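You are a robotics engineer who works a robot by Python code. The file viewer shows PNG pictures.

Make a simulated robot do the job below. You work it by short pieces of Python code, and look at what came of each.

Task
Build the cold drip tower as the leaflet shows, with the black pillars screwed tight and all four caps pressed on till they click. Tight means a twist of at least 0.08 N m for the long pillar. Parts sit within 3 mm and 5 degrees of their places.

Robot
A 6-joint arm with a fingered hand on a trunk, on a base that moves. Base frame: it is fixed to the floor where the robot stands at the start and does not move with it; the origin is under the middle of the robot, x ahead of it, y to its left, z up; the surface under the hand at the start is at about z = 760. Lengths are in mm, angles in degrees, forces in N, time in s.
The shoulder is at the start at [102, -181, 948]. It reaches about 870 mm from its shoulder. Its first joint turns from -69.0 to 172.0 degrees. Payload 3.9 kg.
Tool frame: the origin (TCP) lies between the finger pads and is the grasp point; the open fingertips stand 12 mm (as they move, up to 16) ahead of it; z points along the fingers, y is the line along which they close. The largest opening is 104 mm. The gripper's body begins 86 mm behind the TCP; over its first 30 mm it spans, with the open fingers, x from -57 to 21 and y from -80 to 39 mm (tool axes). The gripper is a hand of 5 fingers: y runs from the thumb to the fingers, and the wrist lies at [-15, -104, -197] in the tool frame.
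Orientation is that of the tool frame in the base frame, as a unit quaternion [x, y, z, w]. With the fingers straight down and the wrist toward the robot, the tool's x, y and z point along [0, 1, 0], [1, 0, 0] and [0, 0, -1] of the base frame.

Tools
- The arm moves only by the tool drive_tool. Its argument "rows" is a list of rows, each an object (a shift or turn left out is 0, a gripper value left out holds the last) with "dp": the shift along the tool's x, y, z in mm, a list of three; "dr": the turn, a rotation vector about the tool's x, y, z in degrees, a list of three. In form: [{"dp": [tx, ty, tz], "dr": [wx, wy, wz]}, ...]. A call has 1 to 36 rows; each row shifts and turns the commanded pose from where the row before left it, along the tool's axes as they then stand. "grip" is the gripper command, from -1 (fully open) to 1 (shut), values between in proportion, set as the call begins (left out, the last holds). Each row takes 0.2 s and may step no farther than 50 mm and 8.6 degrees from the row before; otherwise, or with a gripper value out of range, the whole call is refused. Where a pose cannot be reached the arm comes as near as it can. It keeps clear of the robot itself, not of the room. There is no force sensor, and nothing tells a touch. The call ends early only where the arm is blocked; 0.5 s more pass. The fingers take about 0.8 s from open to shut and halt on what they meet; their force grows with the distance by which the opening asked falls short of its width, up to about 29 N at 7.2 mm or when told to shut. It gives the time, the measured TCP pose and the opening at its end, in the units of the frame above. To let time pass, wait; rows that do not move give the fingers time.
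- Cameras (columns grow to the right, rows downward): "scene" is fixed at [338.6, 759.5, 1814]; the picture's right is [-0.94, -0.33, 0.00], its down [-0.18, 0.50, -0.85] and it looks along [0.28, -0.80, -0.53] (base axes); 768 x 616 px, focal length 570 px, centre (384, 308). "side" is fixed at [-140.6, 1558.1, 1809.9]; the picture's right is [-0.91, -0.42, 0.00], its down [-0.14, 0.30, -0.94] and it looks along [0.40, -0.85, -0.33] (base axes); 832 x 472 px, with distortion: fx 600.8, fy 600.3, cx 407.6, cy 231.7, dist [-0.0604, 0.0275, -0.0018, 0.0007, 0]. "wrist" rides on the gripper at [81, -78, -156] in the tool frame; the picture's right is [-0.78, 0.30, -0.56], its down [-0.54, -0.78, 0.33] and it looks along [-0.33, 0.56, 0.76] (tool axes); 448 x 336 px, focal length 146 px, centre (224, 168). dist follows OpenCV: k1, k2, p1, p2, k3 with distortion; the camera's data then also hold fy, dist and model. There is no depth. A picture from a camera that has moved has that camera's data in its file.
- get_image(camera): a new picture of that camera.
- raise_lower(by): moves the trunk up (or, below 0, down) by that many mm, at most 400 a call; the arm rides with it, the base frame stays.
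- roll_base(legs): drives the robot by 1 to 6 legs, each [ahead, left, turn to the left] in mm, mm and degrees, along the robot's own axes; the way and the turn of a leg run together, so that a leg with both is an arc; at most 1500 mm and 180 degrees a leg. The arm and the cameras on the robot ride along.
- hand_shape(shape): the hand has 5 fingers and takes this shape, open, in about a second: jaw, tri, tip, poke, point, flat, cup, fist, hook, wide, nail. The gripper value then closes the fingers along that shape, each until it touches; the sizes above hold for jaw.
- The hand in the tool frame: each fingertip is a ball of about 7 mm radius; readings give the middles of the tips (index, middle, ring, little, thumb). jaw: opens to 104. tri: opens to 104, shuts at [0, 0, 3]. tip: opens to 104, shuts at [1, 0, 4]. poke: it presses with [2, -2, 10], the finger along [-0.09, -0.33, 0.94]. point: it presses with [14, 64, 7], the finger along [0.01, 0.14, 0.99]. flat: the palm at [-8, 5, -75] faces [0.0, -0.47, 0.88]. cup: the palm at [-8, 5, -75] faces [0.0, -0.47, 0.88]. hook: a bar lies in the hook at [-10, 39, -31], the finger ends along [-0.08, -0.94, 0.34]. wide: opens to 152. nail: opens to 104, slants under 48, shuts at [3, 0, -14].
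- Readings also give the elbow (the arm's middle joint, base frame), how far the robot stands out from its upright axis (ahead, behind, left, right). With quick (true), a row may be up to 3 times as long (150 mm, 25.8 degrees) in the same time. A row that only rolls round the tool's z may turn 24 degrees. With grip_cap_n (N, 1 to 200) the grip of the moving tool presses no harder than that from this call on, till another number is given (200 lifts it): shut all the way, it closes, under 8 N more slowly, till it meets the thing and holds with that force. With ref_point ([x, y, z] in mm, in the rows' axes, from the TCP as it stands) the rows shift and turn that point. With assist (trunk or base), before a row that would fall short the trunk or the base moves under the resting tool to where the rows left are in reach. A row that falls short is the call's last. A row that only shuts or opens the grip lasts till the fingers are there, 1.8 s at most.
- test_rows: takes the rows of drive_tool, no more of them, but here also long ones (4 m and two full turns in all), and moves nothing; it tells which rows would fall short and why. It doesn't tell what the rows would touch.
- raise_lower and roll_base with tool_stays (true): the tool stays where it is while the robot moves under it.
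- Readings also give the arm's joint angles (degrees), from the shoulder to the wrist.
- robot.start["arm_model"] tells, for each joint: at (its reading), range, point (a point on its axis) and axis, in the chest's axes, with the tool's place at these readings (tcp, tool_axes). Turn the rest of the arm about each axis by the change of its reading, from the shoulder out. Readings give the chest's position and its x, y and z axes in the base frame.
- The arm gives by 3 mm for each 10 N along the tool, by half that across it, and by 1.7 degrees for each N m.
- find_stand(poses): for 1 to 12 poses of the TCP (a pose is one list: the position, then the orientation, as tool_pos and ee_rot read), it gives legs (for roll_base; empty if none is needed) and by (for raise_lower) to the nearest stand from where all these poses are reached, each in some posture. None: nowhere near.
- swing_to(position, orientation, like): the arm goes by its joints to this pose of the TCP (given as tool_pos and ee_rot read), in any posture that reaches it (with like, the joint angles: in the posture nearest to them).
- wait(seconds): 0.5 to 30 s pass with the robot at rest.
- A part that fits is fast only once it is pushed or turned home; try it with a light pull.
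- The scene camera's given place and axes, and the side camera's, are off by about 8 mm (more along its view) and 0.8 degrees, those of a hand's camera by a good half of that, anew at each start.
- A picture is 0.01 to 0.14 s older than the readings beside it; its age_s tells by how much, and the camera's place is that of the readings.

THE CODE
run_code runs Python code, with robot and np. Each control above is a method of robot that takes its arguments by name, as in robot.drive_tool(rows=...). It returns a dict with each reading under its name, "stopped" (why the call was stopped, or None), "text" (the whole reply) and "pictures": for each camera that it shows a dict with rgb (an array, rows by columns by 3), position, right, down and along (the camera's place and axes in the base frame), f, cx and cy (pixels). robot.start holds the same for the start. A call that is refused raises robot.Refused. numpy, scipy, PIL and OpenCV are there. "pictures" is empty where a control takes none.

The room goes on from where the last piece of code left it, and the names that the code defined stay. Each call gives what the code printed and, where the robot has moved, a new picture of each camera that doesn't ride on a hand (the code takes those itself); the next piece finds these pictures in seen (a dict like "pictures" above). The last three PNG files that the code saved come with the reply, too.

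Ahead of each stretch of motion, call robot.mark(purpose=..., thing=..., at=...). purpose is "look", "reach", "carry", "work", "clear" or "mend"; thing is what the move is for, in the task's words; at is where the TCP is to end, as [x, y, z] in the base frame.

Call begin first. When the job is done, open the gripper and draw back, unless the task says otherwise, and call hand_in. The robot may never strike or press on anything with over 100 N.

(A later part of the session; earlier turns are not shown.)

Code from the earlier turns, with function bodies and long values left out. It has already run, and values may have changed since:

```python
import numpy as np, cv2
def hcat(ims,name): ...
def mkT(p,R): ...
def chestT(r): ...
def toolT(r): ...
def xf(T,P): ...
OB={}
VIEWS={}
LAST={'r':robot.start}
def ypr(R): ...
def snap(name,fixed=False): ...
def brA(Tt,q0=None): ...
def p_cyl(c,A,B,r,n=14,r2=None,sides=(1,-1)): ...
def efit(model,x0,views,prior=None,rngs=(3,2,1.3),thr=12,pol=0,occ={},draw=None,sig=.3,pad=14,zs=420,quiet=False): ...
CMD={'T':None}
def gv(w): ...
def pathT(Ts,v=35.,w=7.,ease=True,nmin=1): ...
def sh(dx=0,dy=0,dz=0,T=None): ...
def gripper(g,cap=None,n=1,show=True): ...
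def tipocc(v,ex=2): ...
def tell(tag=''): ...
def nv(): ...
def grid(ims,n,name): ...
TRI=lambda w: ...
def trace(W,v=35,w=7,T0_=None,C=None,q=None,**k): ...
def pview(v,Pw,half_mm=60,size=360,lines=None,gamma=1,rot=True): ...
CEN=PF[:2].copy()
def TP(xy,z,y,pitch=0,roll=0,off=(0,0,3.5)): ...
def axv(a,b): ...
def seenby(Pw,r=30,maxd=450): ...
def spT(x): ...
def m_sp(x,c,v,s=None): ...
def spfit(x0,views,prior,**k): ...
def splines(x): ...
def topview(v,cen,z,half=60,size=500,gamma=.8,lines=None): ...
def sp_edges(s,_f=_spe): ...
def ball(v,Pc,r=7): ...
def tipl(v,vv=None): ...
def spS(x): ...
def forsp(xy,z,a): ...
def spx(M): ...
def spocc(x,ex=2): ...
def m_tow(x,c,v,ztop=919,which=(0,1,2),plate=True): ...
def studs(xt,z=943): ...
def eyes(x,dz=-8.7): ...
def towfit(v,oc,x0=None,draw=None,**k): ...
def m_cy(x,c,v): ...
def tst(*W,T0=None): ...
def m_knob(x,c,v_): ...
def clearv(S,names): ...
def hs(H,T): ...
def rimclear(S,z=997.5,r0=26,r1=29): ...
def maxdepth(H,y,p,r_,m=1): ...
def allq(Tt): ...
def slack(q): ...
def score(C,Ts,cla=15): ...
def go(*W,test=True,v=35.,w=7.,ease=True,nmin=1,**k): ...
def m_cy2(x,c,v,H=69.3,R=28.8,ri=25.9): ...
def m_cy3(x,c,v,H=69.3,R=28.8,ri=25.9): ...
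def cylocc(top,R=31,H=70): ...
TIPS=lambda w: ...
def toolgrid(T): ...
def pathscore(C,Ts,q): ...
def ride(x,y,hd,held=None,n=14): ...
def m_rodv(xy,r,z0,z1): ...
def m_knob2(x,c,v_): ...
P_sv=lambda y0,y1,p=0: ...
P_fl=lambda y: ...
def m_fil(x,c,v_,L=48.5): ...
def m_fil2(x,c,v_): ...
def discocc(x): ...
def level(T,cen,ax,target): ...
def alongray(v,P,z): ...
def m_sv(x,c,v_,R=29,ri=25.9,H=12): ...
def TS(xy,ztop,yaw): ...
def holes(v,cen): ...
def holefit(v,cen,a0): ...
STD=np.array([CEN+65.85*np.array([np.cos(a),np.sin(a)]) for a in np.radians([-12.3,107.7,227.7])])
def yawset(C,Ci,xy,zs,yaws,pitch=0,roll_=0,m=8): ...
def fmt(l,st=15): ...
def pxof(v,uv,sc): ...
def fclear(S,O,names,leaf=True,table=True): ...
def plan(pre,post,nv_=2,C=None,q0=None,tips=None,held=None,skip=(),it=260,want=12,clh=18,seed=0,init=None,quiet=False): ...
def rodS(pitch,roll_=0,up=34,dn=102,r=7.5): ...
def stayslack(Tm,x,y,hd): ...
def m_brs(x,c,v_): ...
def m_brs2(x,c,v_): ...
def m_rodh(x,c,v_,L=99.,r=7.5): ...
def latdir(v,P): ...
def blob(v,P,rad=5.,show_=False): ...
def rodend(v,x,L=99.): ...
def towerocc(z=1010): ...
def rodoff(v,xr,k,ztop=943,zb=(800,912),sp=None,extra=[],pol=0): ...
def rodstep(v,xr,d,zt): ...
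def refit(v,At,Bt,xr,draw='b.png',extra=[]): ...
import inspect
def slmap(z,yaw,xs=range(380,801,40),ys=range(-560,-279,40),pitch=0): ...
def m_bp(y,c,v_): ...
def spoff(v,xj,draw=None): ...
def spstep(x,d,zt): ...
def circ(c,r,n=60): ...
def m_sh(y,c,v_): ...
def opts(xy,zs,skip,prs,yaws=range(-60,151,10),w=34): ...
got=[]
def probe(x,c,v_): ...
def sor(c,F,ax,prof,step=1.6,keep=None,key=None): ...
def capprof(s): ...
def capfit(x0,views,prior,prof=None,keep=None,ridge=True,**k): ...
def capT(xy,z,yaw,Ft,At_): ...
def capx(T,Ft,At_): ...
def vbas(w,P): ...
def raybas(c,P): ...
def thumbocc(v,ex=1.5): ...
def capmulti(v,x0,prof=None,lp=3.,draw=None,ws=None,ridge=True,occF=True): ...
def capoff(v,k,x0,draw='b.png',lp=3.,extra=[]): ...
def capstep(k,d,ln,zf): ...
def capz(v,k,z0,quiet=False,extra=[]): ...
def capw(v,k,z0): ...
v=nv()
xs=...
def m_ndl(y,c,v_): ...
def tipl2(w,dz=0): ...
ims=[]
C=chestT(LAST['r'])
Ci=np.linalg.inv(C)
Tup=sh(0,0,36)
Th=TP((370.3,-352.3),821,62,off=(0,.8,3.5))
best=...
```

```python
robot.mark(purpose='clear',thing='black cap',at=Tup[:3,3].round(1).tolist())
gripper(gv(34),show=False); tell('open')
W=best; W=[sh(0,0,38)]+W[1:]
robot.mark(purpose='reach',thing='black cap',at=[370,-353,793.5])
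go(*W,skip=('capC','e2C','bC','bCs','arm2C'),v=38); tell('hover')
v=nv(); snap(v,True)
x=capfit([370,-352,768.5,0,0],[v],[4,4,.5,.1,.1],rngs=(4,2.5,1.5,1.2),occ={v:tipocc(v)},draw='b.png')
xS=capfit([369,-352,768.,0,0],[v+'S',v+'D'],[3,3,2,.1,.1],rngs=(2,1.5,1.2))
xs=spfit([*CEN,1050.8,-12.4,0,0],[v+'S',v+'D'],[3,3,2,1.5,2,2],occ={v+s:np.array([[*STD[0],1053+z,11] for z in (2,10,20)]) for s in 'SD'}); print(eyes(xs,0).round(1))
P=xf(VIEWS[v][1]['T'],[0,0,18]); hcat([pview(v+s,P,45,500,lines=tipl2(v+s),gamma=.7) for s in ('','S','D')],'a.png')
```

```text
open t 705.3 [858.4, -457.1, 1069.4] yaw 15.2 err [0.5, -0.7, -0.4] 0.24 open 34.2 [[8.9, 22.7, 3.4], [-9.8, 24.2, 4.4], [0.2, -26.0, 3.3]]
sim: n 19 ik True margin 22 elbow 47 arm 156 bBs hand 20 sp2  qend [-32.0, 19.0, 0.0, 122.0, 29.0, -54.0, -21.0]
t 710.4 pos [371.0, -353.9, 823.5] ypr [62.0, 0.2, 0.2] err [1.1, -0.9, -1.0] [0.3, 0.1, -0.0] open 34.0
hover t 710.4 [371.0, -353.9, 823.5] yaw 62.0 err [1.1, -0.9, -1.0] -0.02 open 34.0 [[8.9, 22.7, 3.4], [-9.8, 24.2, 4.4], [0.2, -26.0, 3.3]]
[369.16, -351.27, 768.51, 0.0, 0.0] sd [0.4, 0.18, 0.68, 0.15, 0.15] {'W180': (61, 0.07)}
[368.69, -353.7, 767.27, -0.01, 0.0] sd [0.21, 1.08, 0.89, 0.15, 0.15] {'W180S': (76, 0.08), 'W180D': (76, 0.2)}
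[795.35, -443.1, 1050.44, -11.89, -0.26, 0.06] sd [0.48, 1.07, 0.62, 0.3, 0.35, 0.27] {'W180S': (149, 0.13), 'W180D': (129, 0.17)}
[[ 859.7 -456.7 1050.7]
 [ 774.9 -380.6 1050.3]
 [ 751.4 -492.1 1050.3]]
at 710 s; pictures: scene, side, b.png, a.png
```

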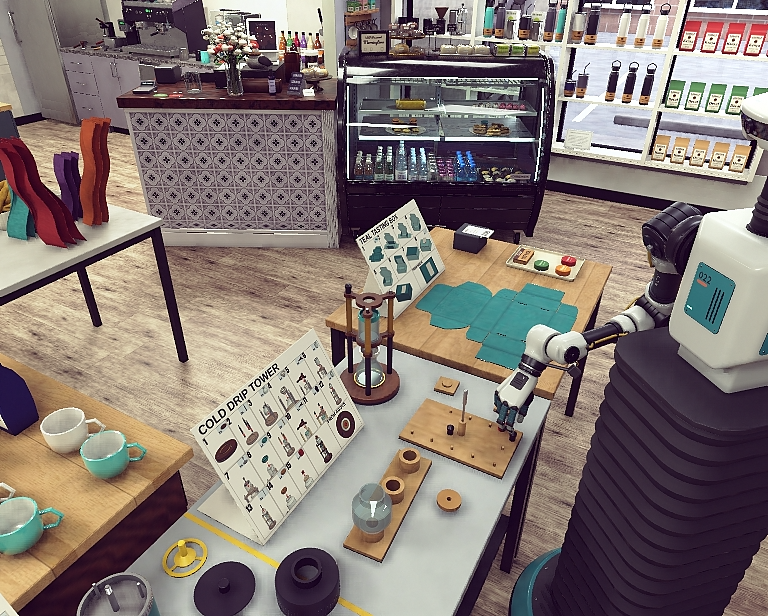

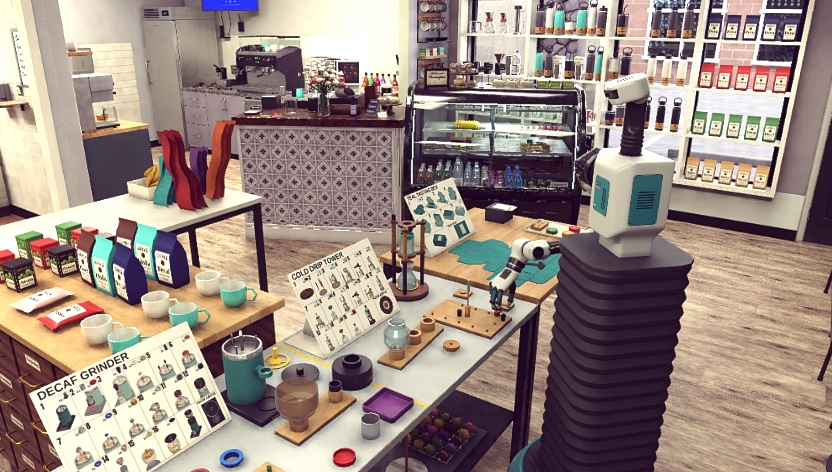

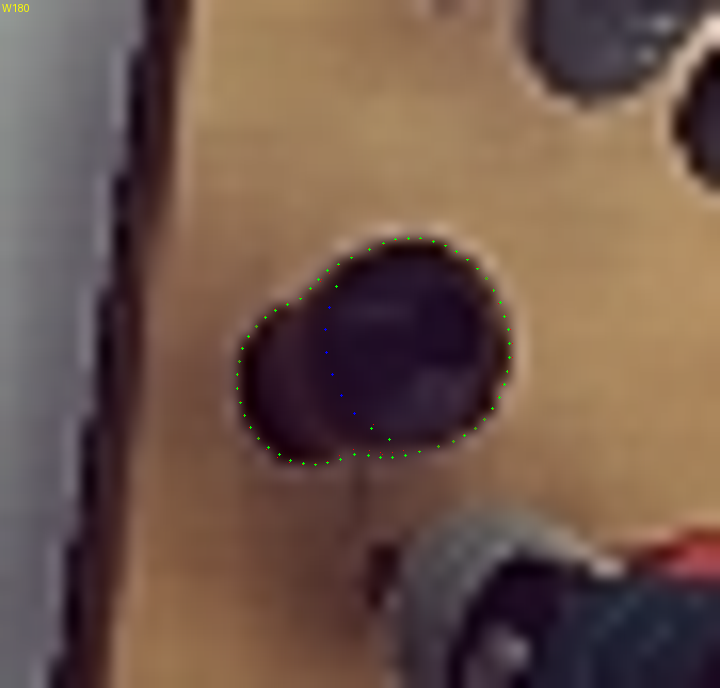

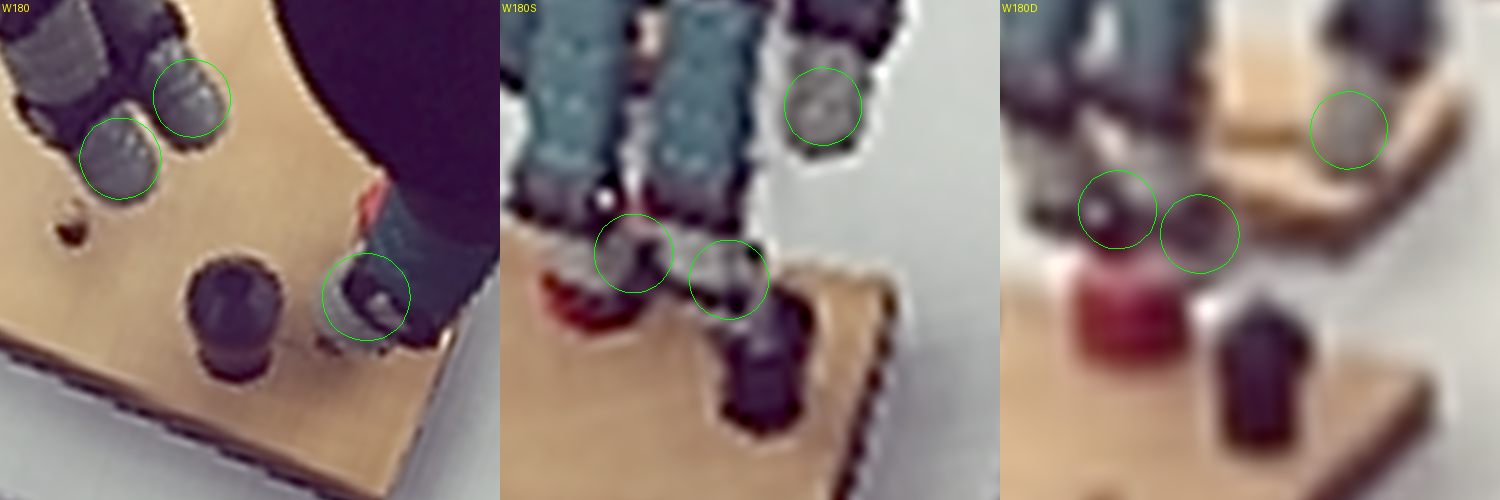

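```python
def toward(Pw,pt,R=None):
    """commanded pose that brings the seen point Pw to the tool point pt"""
    T=toolT(LAST['r']); Rn=T[:3,:3]; Tn=mkT(np.array(Pw)-Rn@np.array(pt,float),Rn); return Tn@np.linalg.inv(T)@CMD['T']
Tg=toward(x[:3]+[0,0,18.7],[0,.8,5.3]); print(Tg[:3,3].round(1))
go(Tg,grip=gv(28),skip=('k3',),v=18); tell('down')
v=nv(); snap(v,True); x=capfit(x,[v],[4,4,.5,.1,.1],rngs=(4,2.5,1.5,1.2),occ={v:tipocc(v)},draw='b.png'); p=xf(np.linalg.inv(toolT(LAST['r'])),x[:3]+[0,0,18.7]); print('head in tool',p.round(1))
P=xf(VIEWS[v][1]['T'],[0,0,8]); hcat([pview(v+s,P,40,500,lines=tipl2(v+s),gamma=.7) for s in ('','S','D')],'a.png')
```

```text
[ 367.7 -351.1  793.5]
sim: n 3 ik True margin 23 elbow 116 arm 159 spst hand 25 table  qend [-30.0, 17.0, 0.0, 116.0, 30.0, -51.0, -26.0]
t 711.5 pos [367.8, -352.3, 792.3] ypr [62.0, 0.2, 0.2] err [0.1, -1.2, -1.2] [0.3, 0.1, -0.0] open 28.0
down t 711.5 [367.8, -352.3, 792.3] yaw 62.0 err [0.1, -1.2, -1.2] -0.02 open 28.0 [[6.8, 21.5, 4.2], [-8.7, 21.0, 4.0], [-0.1, -21.3, 3.4]]
[367.97, -351.05, 768.7, 0.02, -0.0] sd [0.5, 0.22, 0.73, 0.15, 0.15] {'W181': (63, 0.15)}
head in tool [0.4 1.2 4.9]
at 712 s; pictures: scene, side, b.png, a.png
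```

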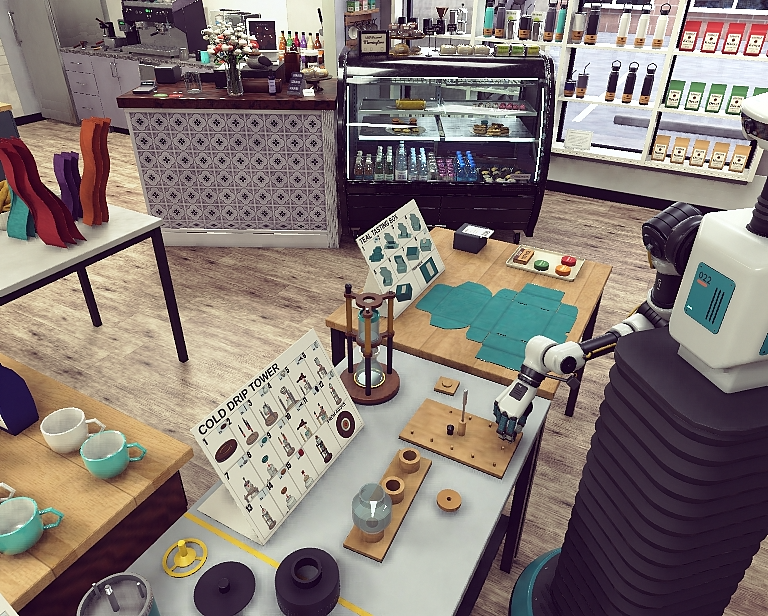

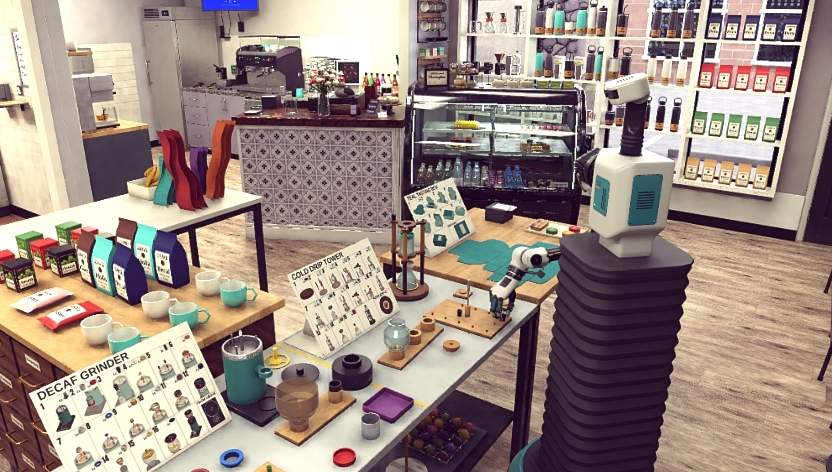

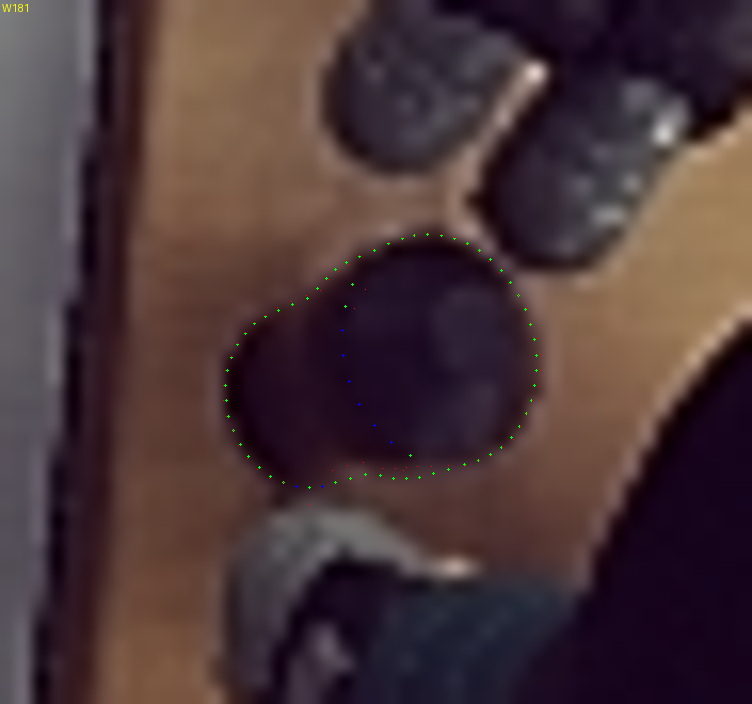

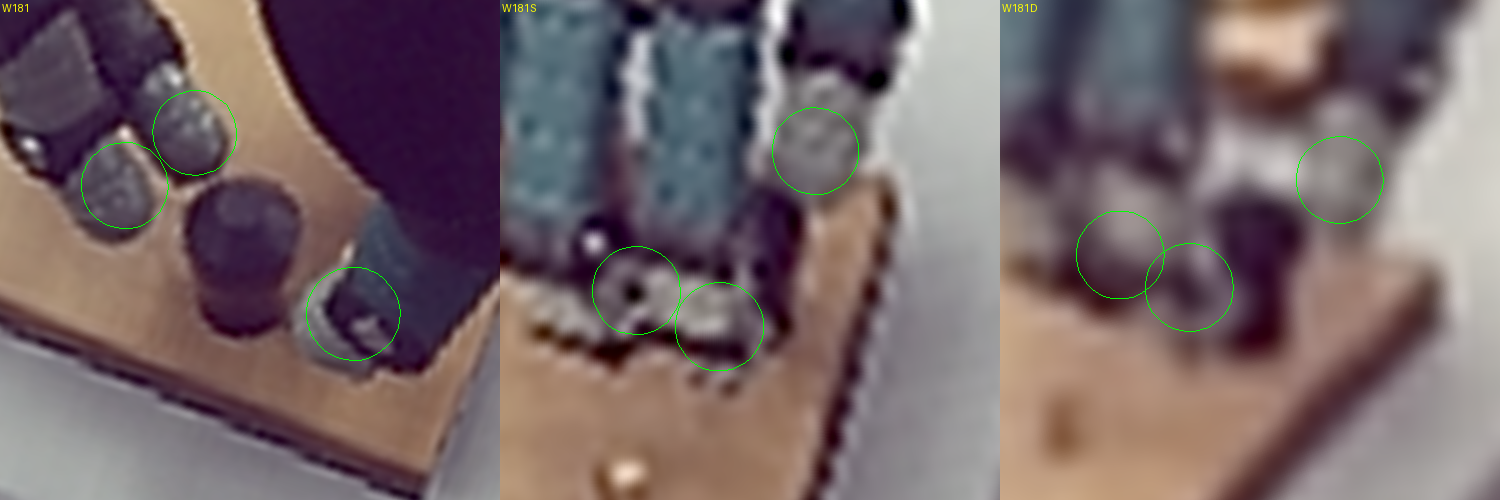

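```python
gripper(1,12,show=False); tell('grip')
v=nv(); snap(v,True); x=capfit(x,[v],[2,2,.5,4,4],rngs=(3,2,1.5,1.2),occ={v:tipocc(v)},draw='b.png'); T=toolT(LAST['r'])
Ft=xf(np.linalg.inv(T),x[:3]); At_=T[:3,:3].T@axv(x[3],x[4]); print('foot in tool',Ft.round(1),'axis',np.degrees(At_[:2]).round(1))
P=xf(VIEWS[v][1]['T'],[0,0,8]); hcat([pview(v+s,P,30,500,gamma=.6) for s in ('','S','D')],'a.png')
```

```text
grip t 713.1 [367.7, -352.4, 792.3] yaw 62.0 err [-0.0, -1.3, -1.2] -0.02 open 11.7 [[9.4, 11.3, 3.8], [-8.9, 12.3, 3.9], [-0.2, -14.5, 2.6]]
[367.34, -351.76, 768.76, 2.92, 0.68] sd [0.52, 0.39, 0.74, 2.41, 1.73] {'W182': (30, 0.07)}
foot in tool [ 0.6  0.3 23.5] axis [-2.1  2.2]
at 713 s; pictures: scene, side, b.png, a.png
```

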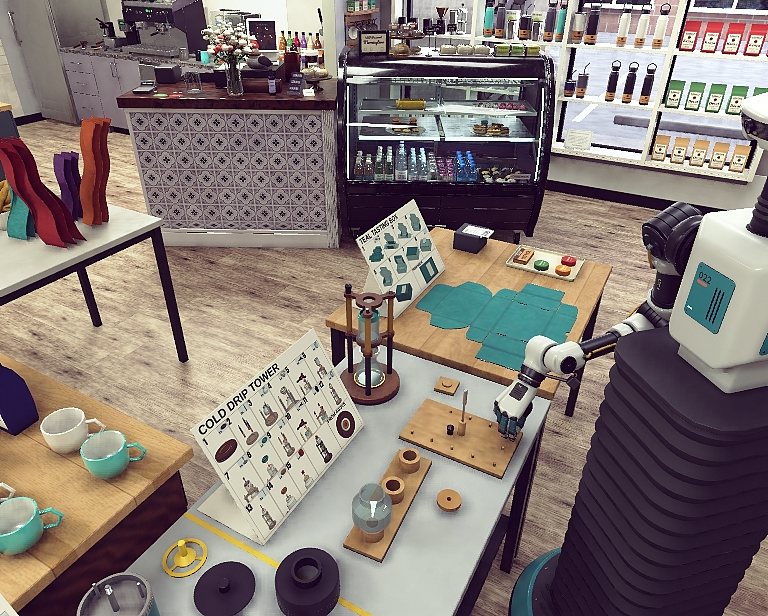

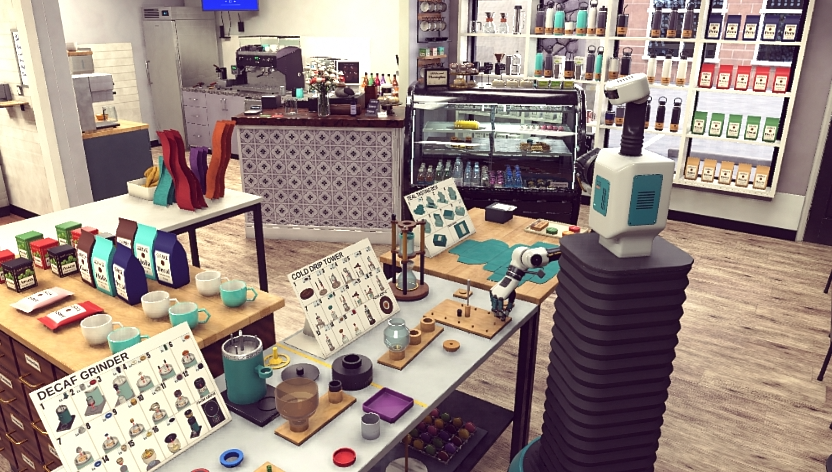

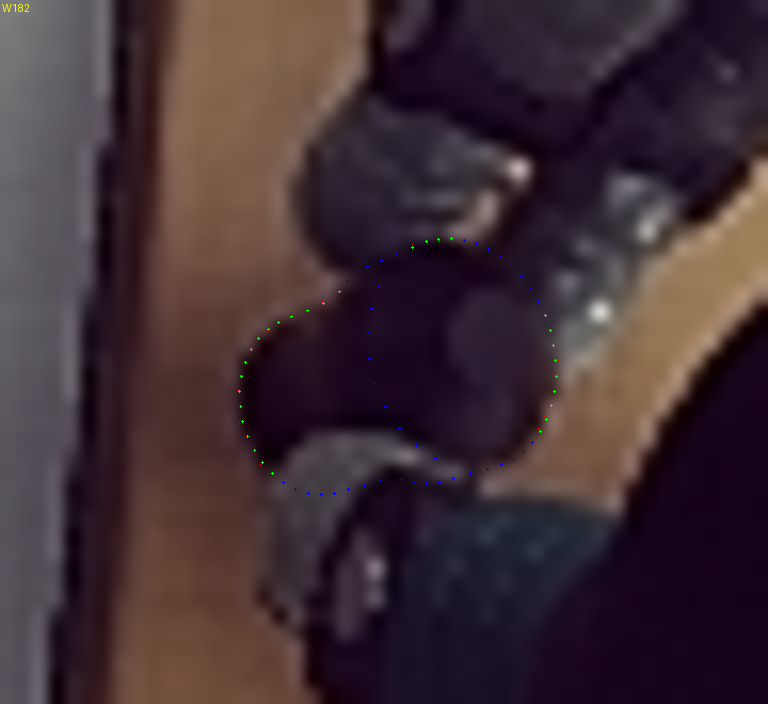

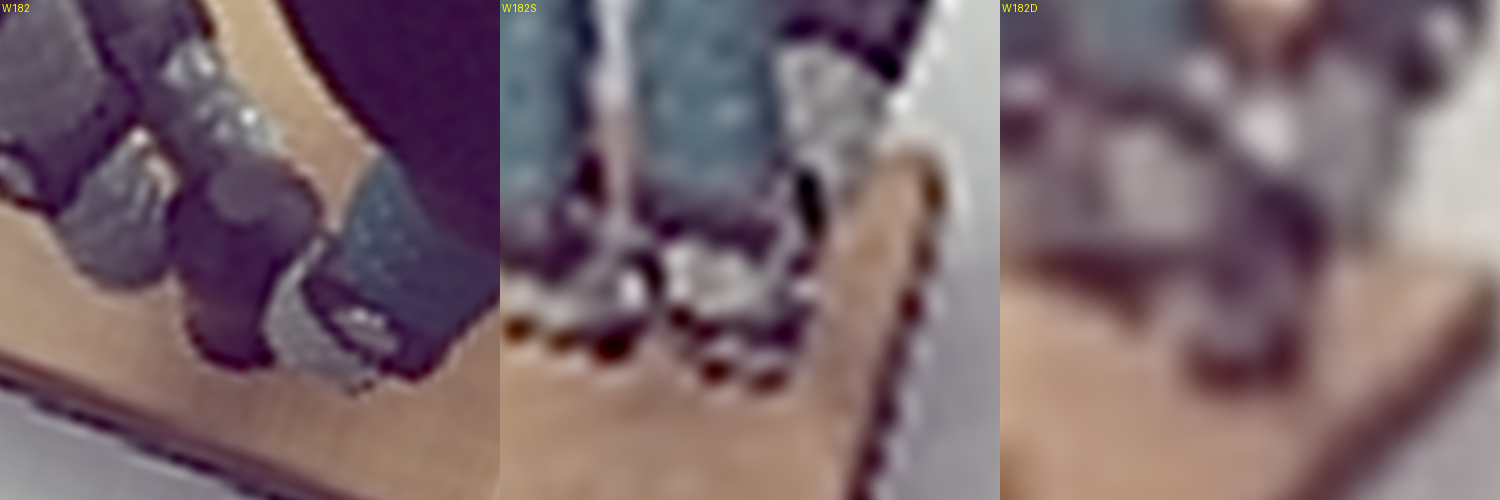

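```python
del OB['k3']; At_=np.array([-.015,.015,-1.]); At_/=np.linalg.norm(At_)
HC=np.array([[*(Ft+At_*z),r] for z,r in ((7,8),(19,9.5))])
ThA=capT(STD[1],1070,22,Ft,At_); print(ThA[:3,3].round(1),ypr(ThA[:3,:3]).round(1))
Tl=sh(0,0,32)
W=plan([Tl],[sh(0,0,10,ThA),ThA],nv_=3,held=HC,init=[(480,-400,875,55),(600,-395,980,42),(715,-385,1090,28)],it=300,clh=22,want=12)
Ts=pathT(W,15,4,False); sl=[round(slack(brA(Ci@T))) for T in Ts]; print(sl); assert min(sl)>7
trace(W,held=HC,skip=('bAs',))
```

```text
[ 775.  -379.8 1093.5] [22.   0.9 -0.9]
plan [[449, -399, 889, 53], [583, -389, 991, 46], [719, -385, 1082, 30]] [np.float64(19.0), np.float64(13.7), (16.0, 'bAs'), np.int64(13)]
[15, 14, 14, 14, 13, 13, 13, 14, 14, 14, 14, 15, 15, 16, 17, 18, 19, 20, 21, 22, 23, 24, 26, 27, 29, 31, 33, 35, 34, 33, 32, 32, 32, 33, 34]
sim: n 18 ik True margin 18 elbow 73 arm 165 needle hand 20 needle held 18 e2A qend [43.0, 33.0, 0.0, 73.0, 25.0, -81.0, 2.0]
   [(17, 119, -53), (31, 125, -51), (48, 124, -43), (58, 122, -44), (60, 119, -50), (56, 113, -61), (49, 104, -73), (41, 92, -81), (33, 74, -81)]
at 713 s; pictures: none, as the robot has not moved
```

```python
robot.mark(purpose='carry',thing='black cap',at=capT(STD[1],1050.5,22,Ft,At_)[:3,3].round(1).tolist())
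go(sh(0,0,12),check=False,v=8,ease=False)
go(*W,held=HC,v=36,minc=0); tell('hover')
v=nv(); snap(v,True); x0=capx(toolT(LAST['r']),Ft,At_); print(x0.round(1))
XC=[np.array([[*STD[0],1053+z,11] for z in (2,10,20)])]
d,ln=capoff(v,1,x0+[0,0,1,0,0],extra=XC)
hcat([pview(w,[*STD[1],1070],32,500,gamma=.7) for w in (v,v+'S',v+'D')],'a.png')
```

```text
t 714.0 pos [368.2, -352.8, 804.2] ypr [62.0, 0.2, 0.2] err [0.5, -1.7, -1.3] [0.3, 0.1, -0.0] open 11.0
sim: n 17 ik True margin 18 elbow 73 arm 169 needle hand 21 needle held 6 bAs qend [43.0, 33.0, 0.0, 73.0, 25.0, -81.0, 2.0]
t 718.8 pos [776.1, -380.4, 1093.0] ypr [22.2, 1.0, -0.9] err [1.1, -0.6, -0.5] [0.1, -0.1, 0.2] open 11.2
hover t 718.8 [776.1, -380.4, 1093.0] yaw 22.2 err [1.1, -0.6, -0.5] 0.18 open 11.2 [[9.0, 10.1, 4.2], [-10.1, 11.4, 3.9], [-0.2, -13.9, 3.4]]
[ 776.7 -379.9 1069.5   -0.1   -0.1]
[-0.73, 1.78, 3.36, 1.61, 0.43, 0.72, 2.97, -0.59] sd [1.51, 1.06, 0.34, 0.37, 0.4, 0.38, 0.6, 0.54] {'W183': (33, 0.15), 'W183S': (45, 0.15), 'W183D': (45, 0.29)}
   W183 dir -113 lat by eyelet 2.08 by stud 4.86 up 12.45
   W183S dir -159 lat by eyelet -1.06 by stud -1.06 up 17.80
   W183D dir -155 lat by eyelet 0.86 by stud 0.91 up 20.91
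  foot from eyelet top [ 2.1 -3.2 19.4] res [-0.1  0.4 -0.7 -1.   2.   1.2] sd [0.4 0.3 0.6] lean [-0.7  1.8]
at 719 s; pictures: scene, side, b.png, a.png
```

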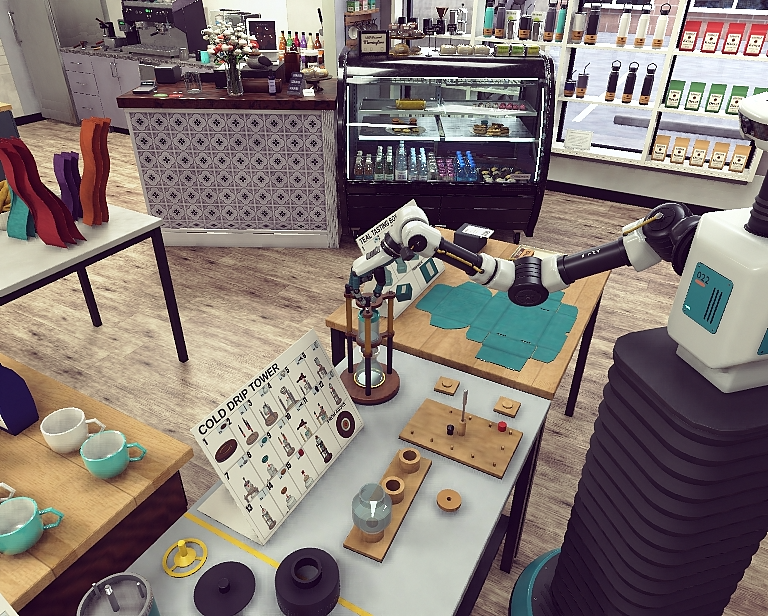

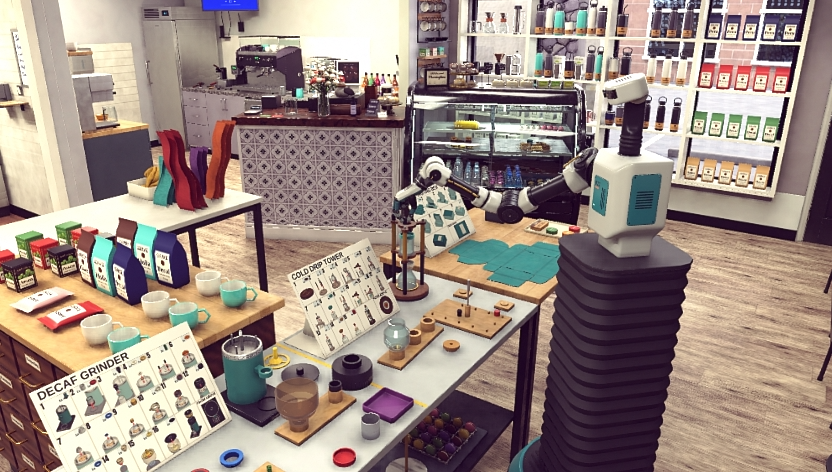

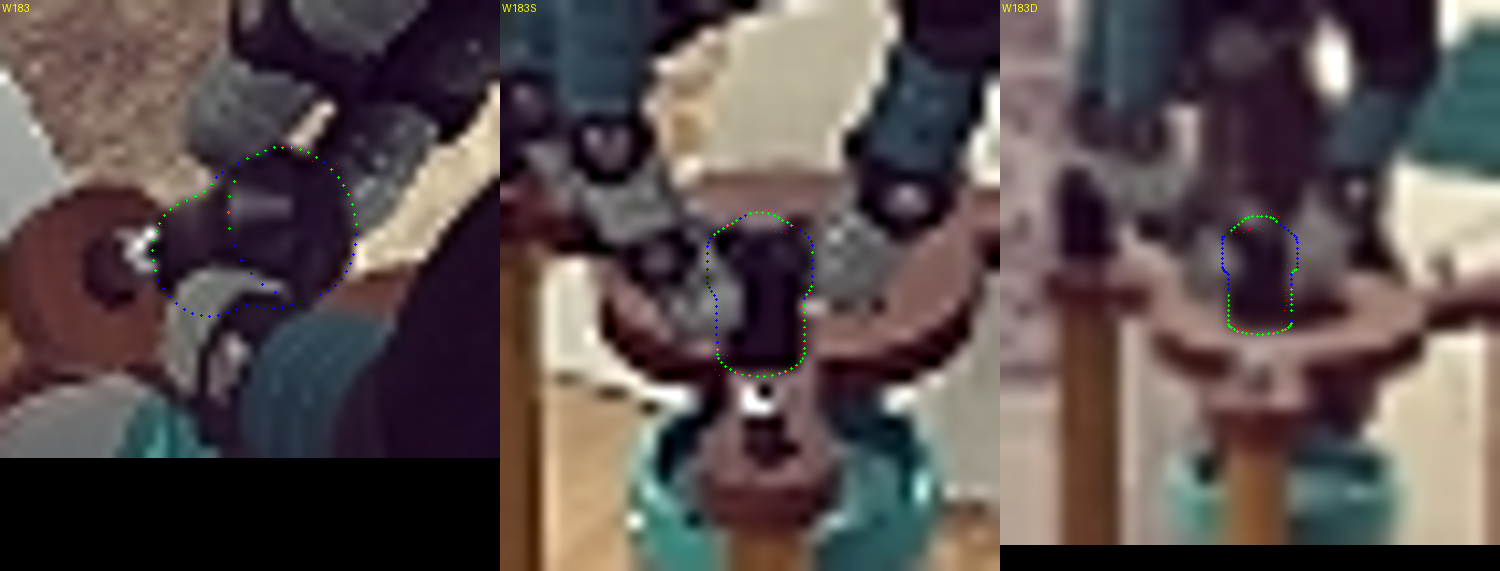

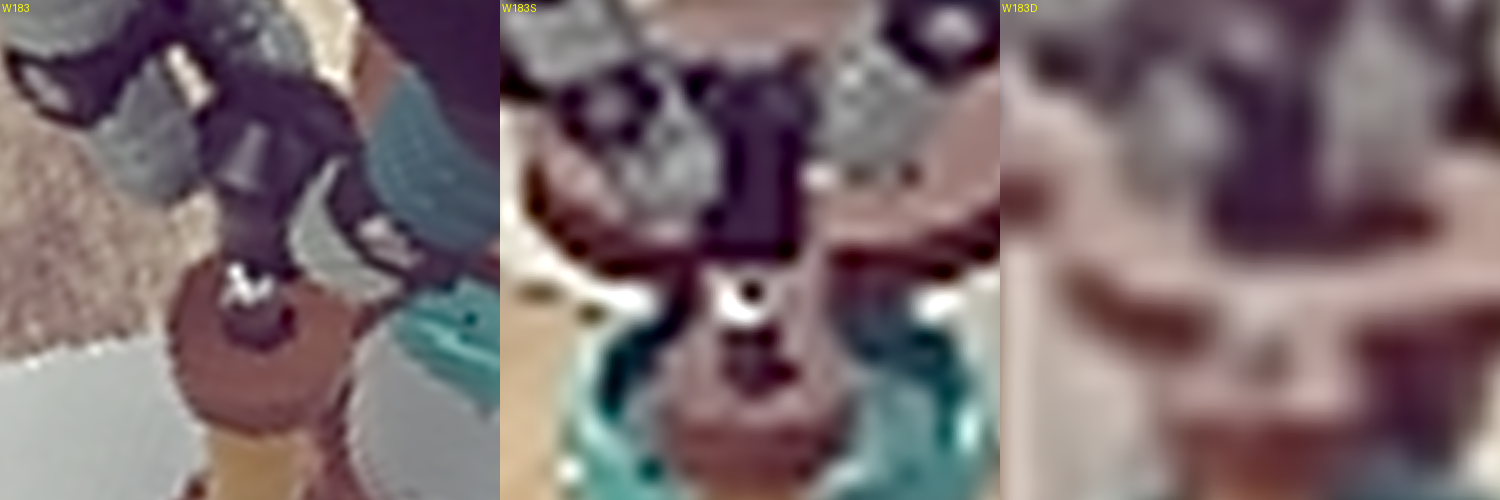

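```python
go(capstep(1,np.array([2.,-3.5,19.6]),(0,.8),15.),check=False,v=5,w=2.5); tell()
v=nv(); snap(v,True); x0=np.r_[STD[1],1065.5,0,0]; d,ln=capoff(v,1,x0,extra=XC)
hcat([pview(w,[*STD[1],1066],28,500,gamma=.7) for w in (v,v+'S',v+'D')],'a.png')
```

```text
t 719.4 pos [772.1, -379.1, 1088.4] ypr [22.0, 0.9, -0.1] err [-0.9, -2.5, -0.5] [-0.1, 0.3, 0.0] open 11.2
 t 719.4 [772.1, -379.1, 1088.4] yaw 22.0 err [-0.9, -2.5, -0.5] 0.02 open 11.2 [[9.0, 10.1, 4.2], [-10.1, 11.4, 3.9], [-0.2, -13.9, 3.4]]
[-2.78, -0.57, 0.63, 0.14, 0.66, 0.81, 2.19, 1.34] sd [2.17, 1.53, 0.59, 0.58, 0.51, 0.34, 0.62, 0.49] {'W184': (31, 0.16), 'W184S': (44, 0.11), 'W184D': (43, 0.17)}
   W184 dir -113 lat by eyelet -0.99 by stud -5.26 up 8.22
   W184S dir -159 lat by eyelet 0.11 by stud -0.09 up 13.26
   W184D dir -155 lat by eyelet 0.53 by stud 0.91 up 18.22
  foot from eyelet top [-0.6  1.4 17.6] res [-0.   0.5 -0.3 -1.4  1.   1.8] sd [0.4 0.3 0.6] lean [-2.8 -0.6]
at 719 s; pictures: scene, side, b.png, a.png
```

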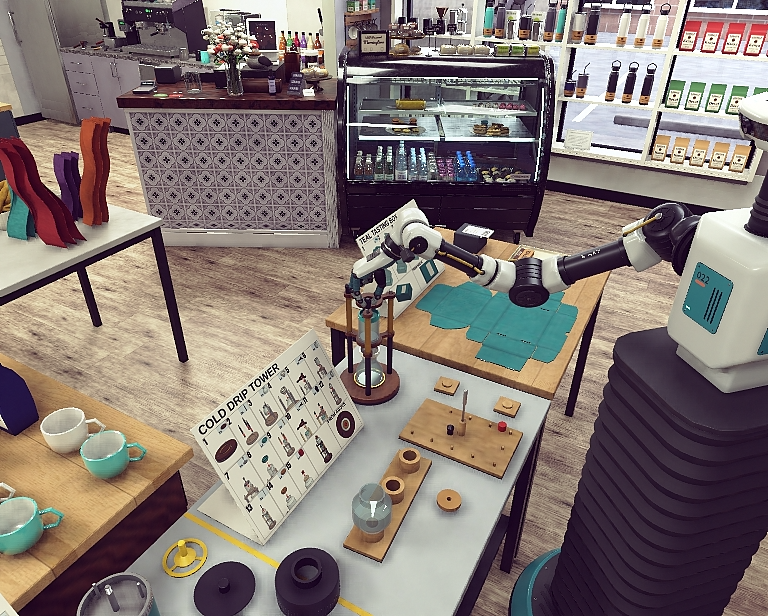

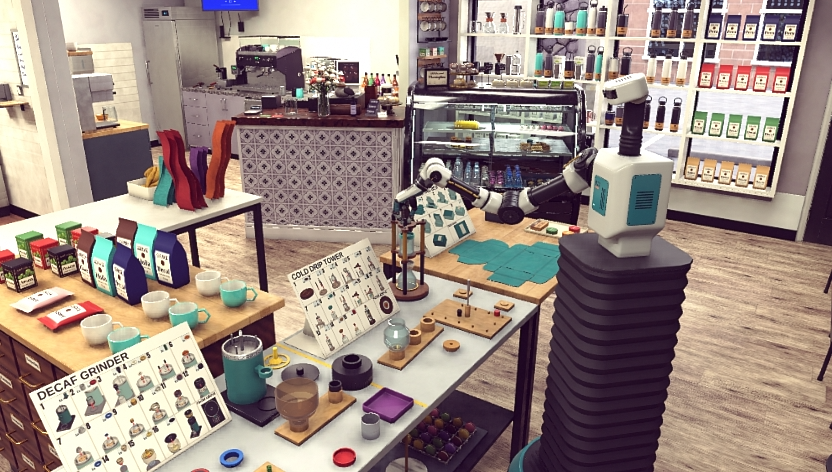

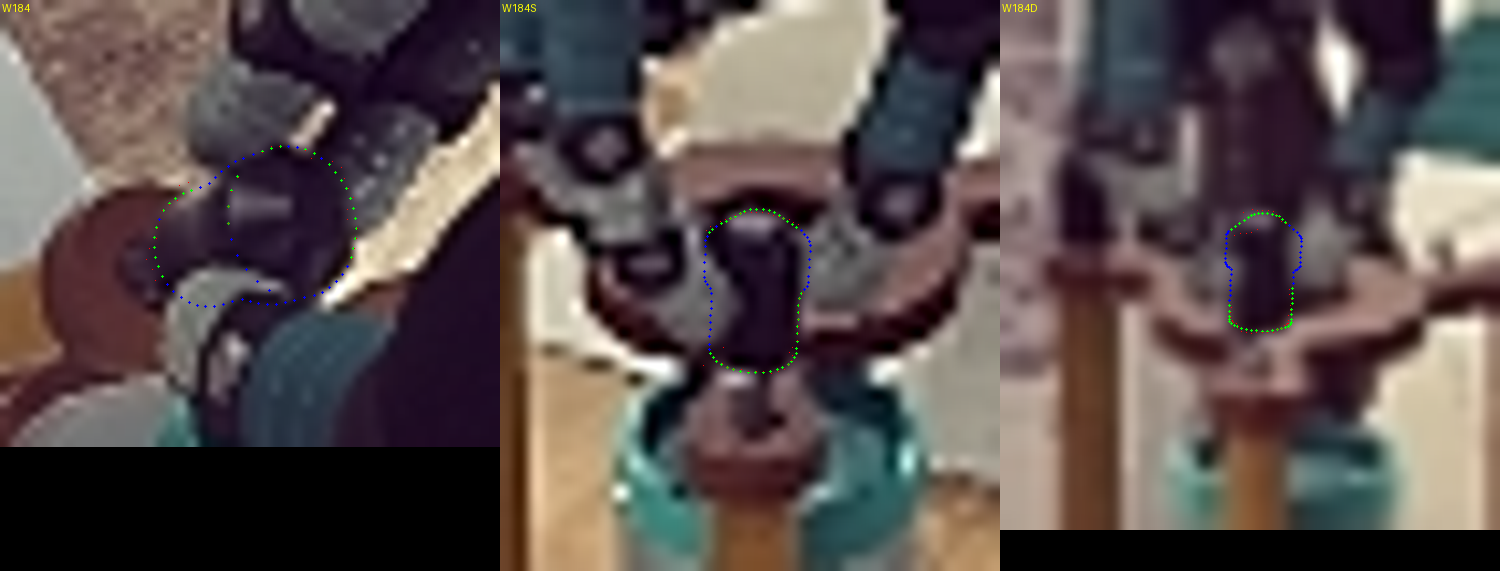

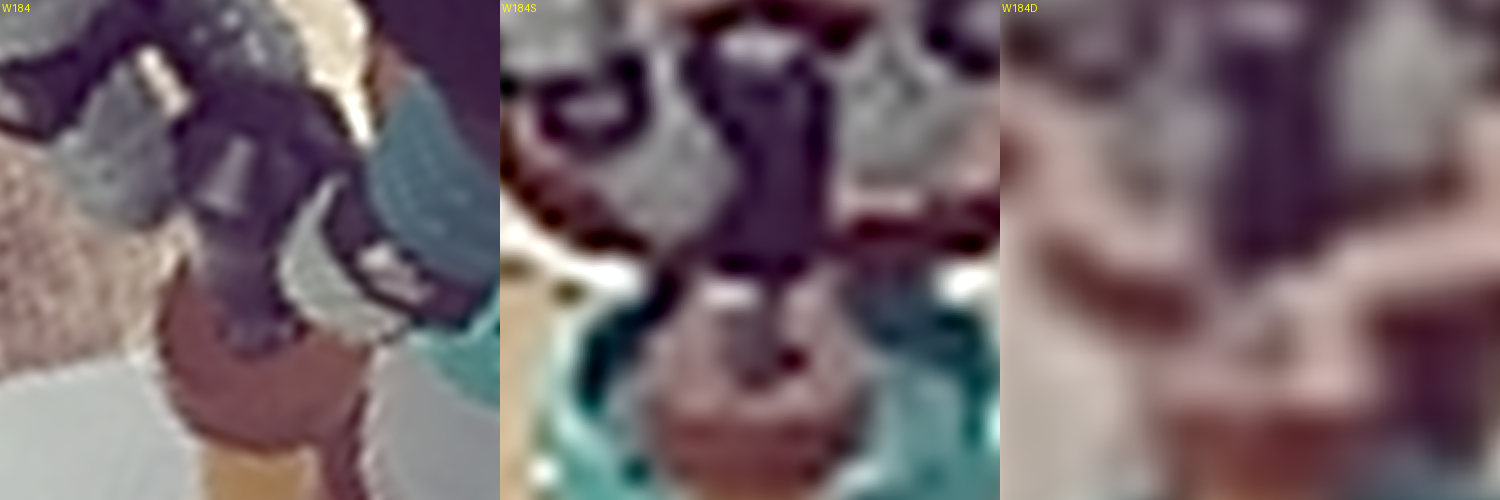

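```python
go(sh(.6,-.5,-2),sh(.6,-.5,-12),check=False,v=4); tell()
v=nv(); snap(v,True); capw(v,1,3.); capz(v,1,3.,extra=XC)
hcat([pview(w,[*STD[1],1062],28,500,gamma=.7) for w in (v,v+'S',v+'D')],'a.png')
```

```text
t 720.6 pos [774.5, -379.7, 1077.8] ypr [22.2, 0.9, -0.1] err [0.9, -2.6, 0.9] [-0.1, 0.3, 0.2] open 11.2
 t 720.6 [774.5, -379.7, 1077.8] yaw 22.2 err [0.9, -2.6, 0.9] 0.18 open 11.2 [[9.0, 10.1, 4.2], [-10.1, 11.4, 3.9], [-0.2, -13.9, 3.4]]
  wrist: foot over eyelet 4.6 lateral -0.9 eyelet in tool [-0.6 -2.  27.3]
  cap foot over eyelet (scene, side) [np.float64(3.3), np.float64(4.9)] z [np.float64(1053.6), np.float64(1052.8)]
at 721 s; pictures: scene, side, a.png
```

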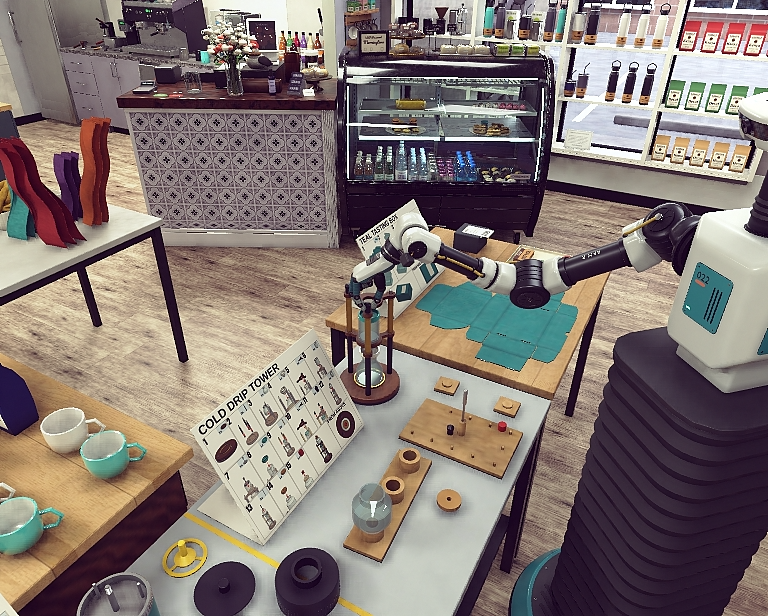

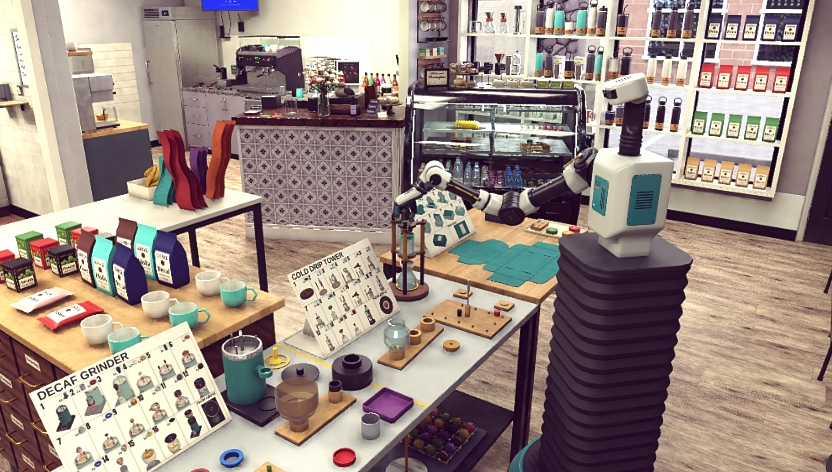

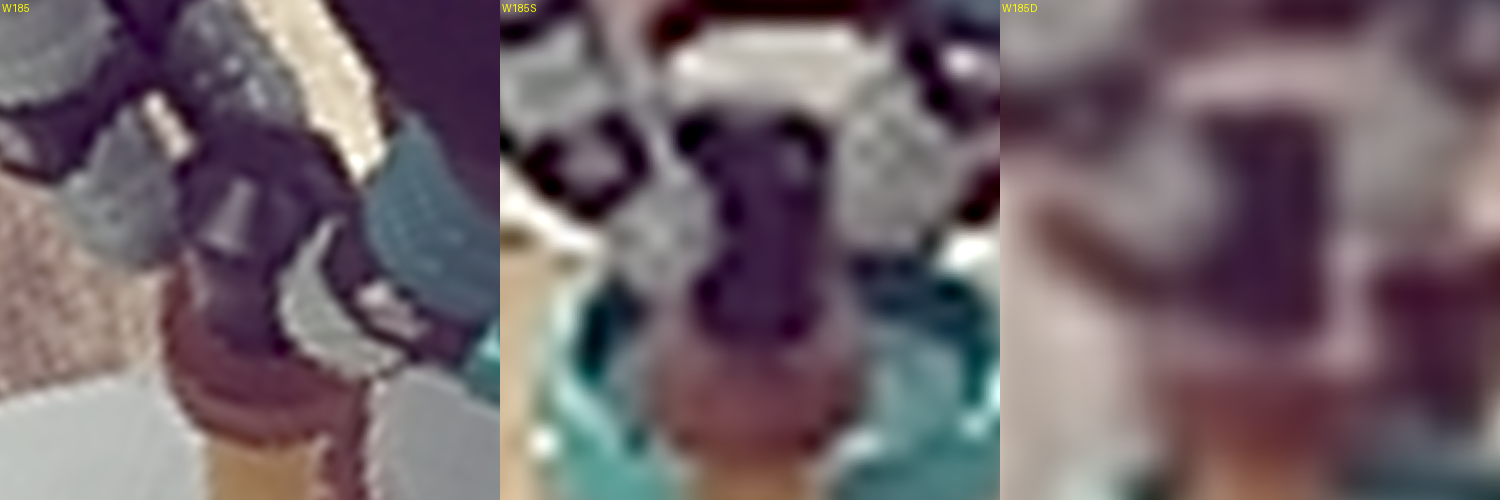

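```python
robot.mark(purpose='work',thing='black cap',at=[774.5,-379.7,1073.5]); v0=v
go(sh(0,0,-9),grip=1,cap=16,check=False,v=3); tell('press')
v=nv(); snap(v,True); capw(v,1,.8); capz(v,1,.8,extra=XC)
grid([pview(w+s,[*STD[1],1062],28,500,gamma=.7) for w in (v0,v) for s in ('','S','D')],3,'a.png')
```

```text
t 722.0 pos [774.8, -379.3, 1073.9] ypr [22.2, 1.4, -0.4] err [1.2, -2.2, 6.0] [-0.2, -0.3, 0.2] open 9.5
press t 722.0 [774.8, -379.3, 1073.9] yaw 22.2 err [1.2, -2.2, 6.0] 0.18 open 9.5 [[9.0, 10.1, 4.2], [-8.9, 11.0, 3.5], [-0.2, -13.9, 3.4]]
  wrist: foot over eyelet 1.4 lateral -0.5 eyelet in tool [-0.3 -1.5 22.8]
  cap foot over eyelet (scene, side) [np.float64(0.7), np.float64(2.9)] z [np.float64(1050.8), np.float64(1051.3)]
at 722 s; pictures: scene, side, a.png
```

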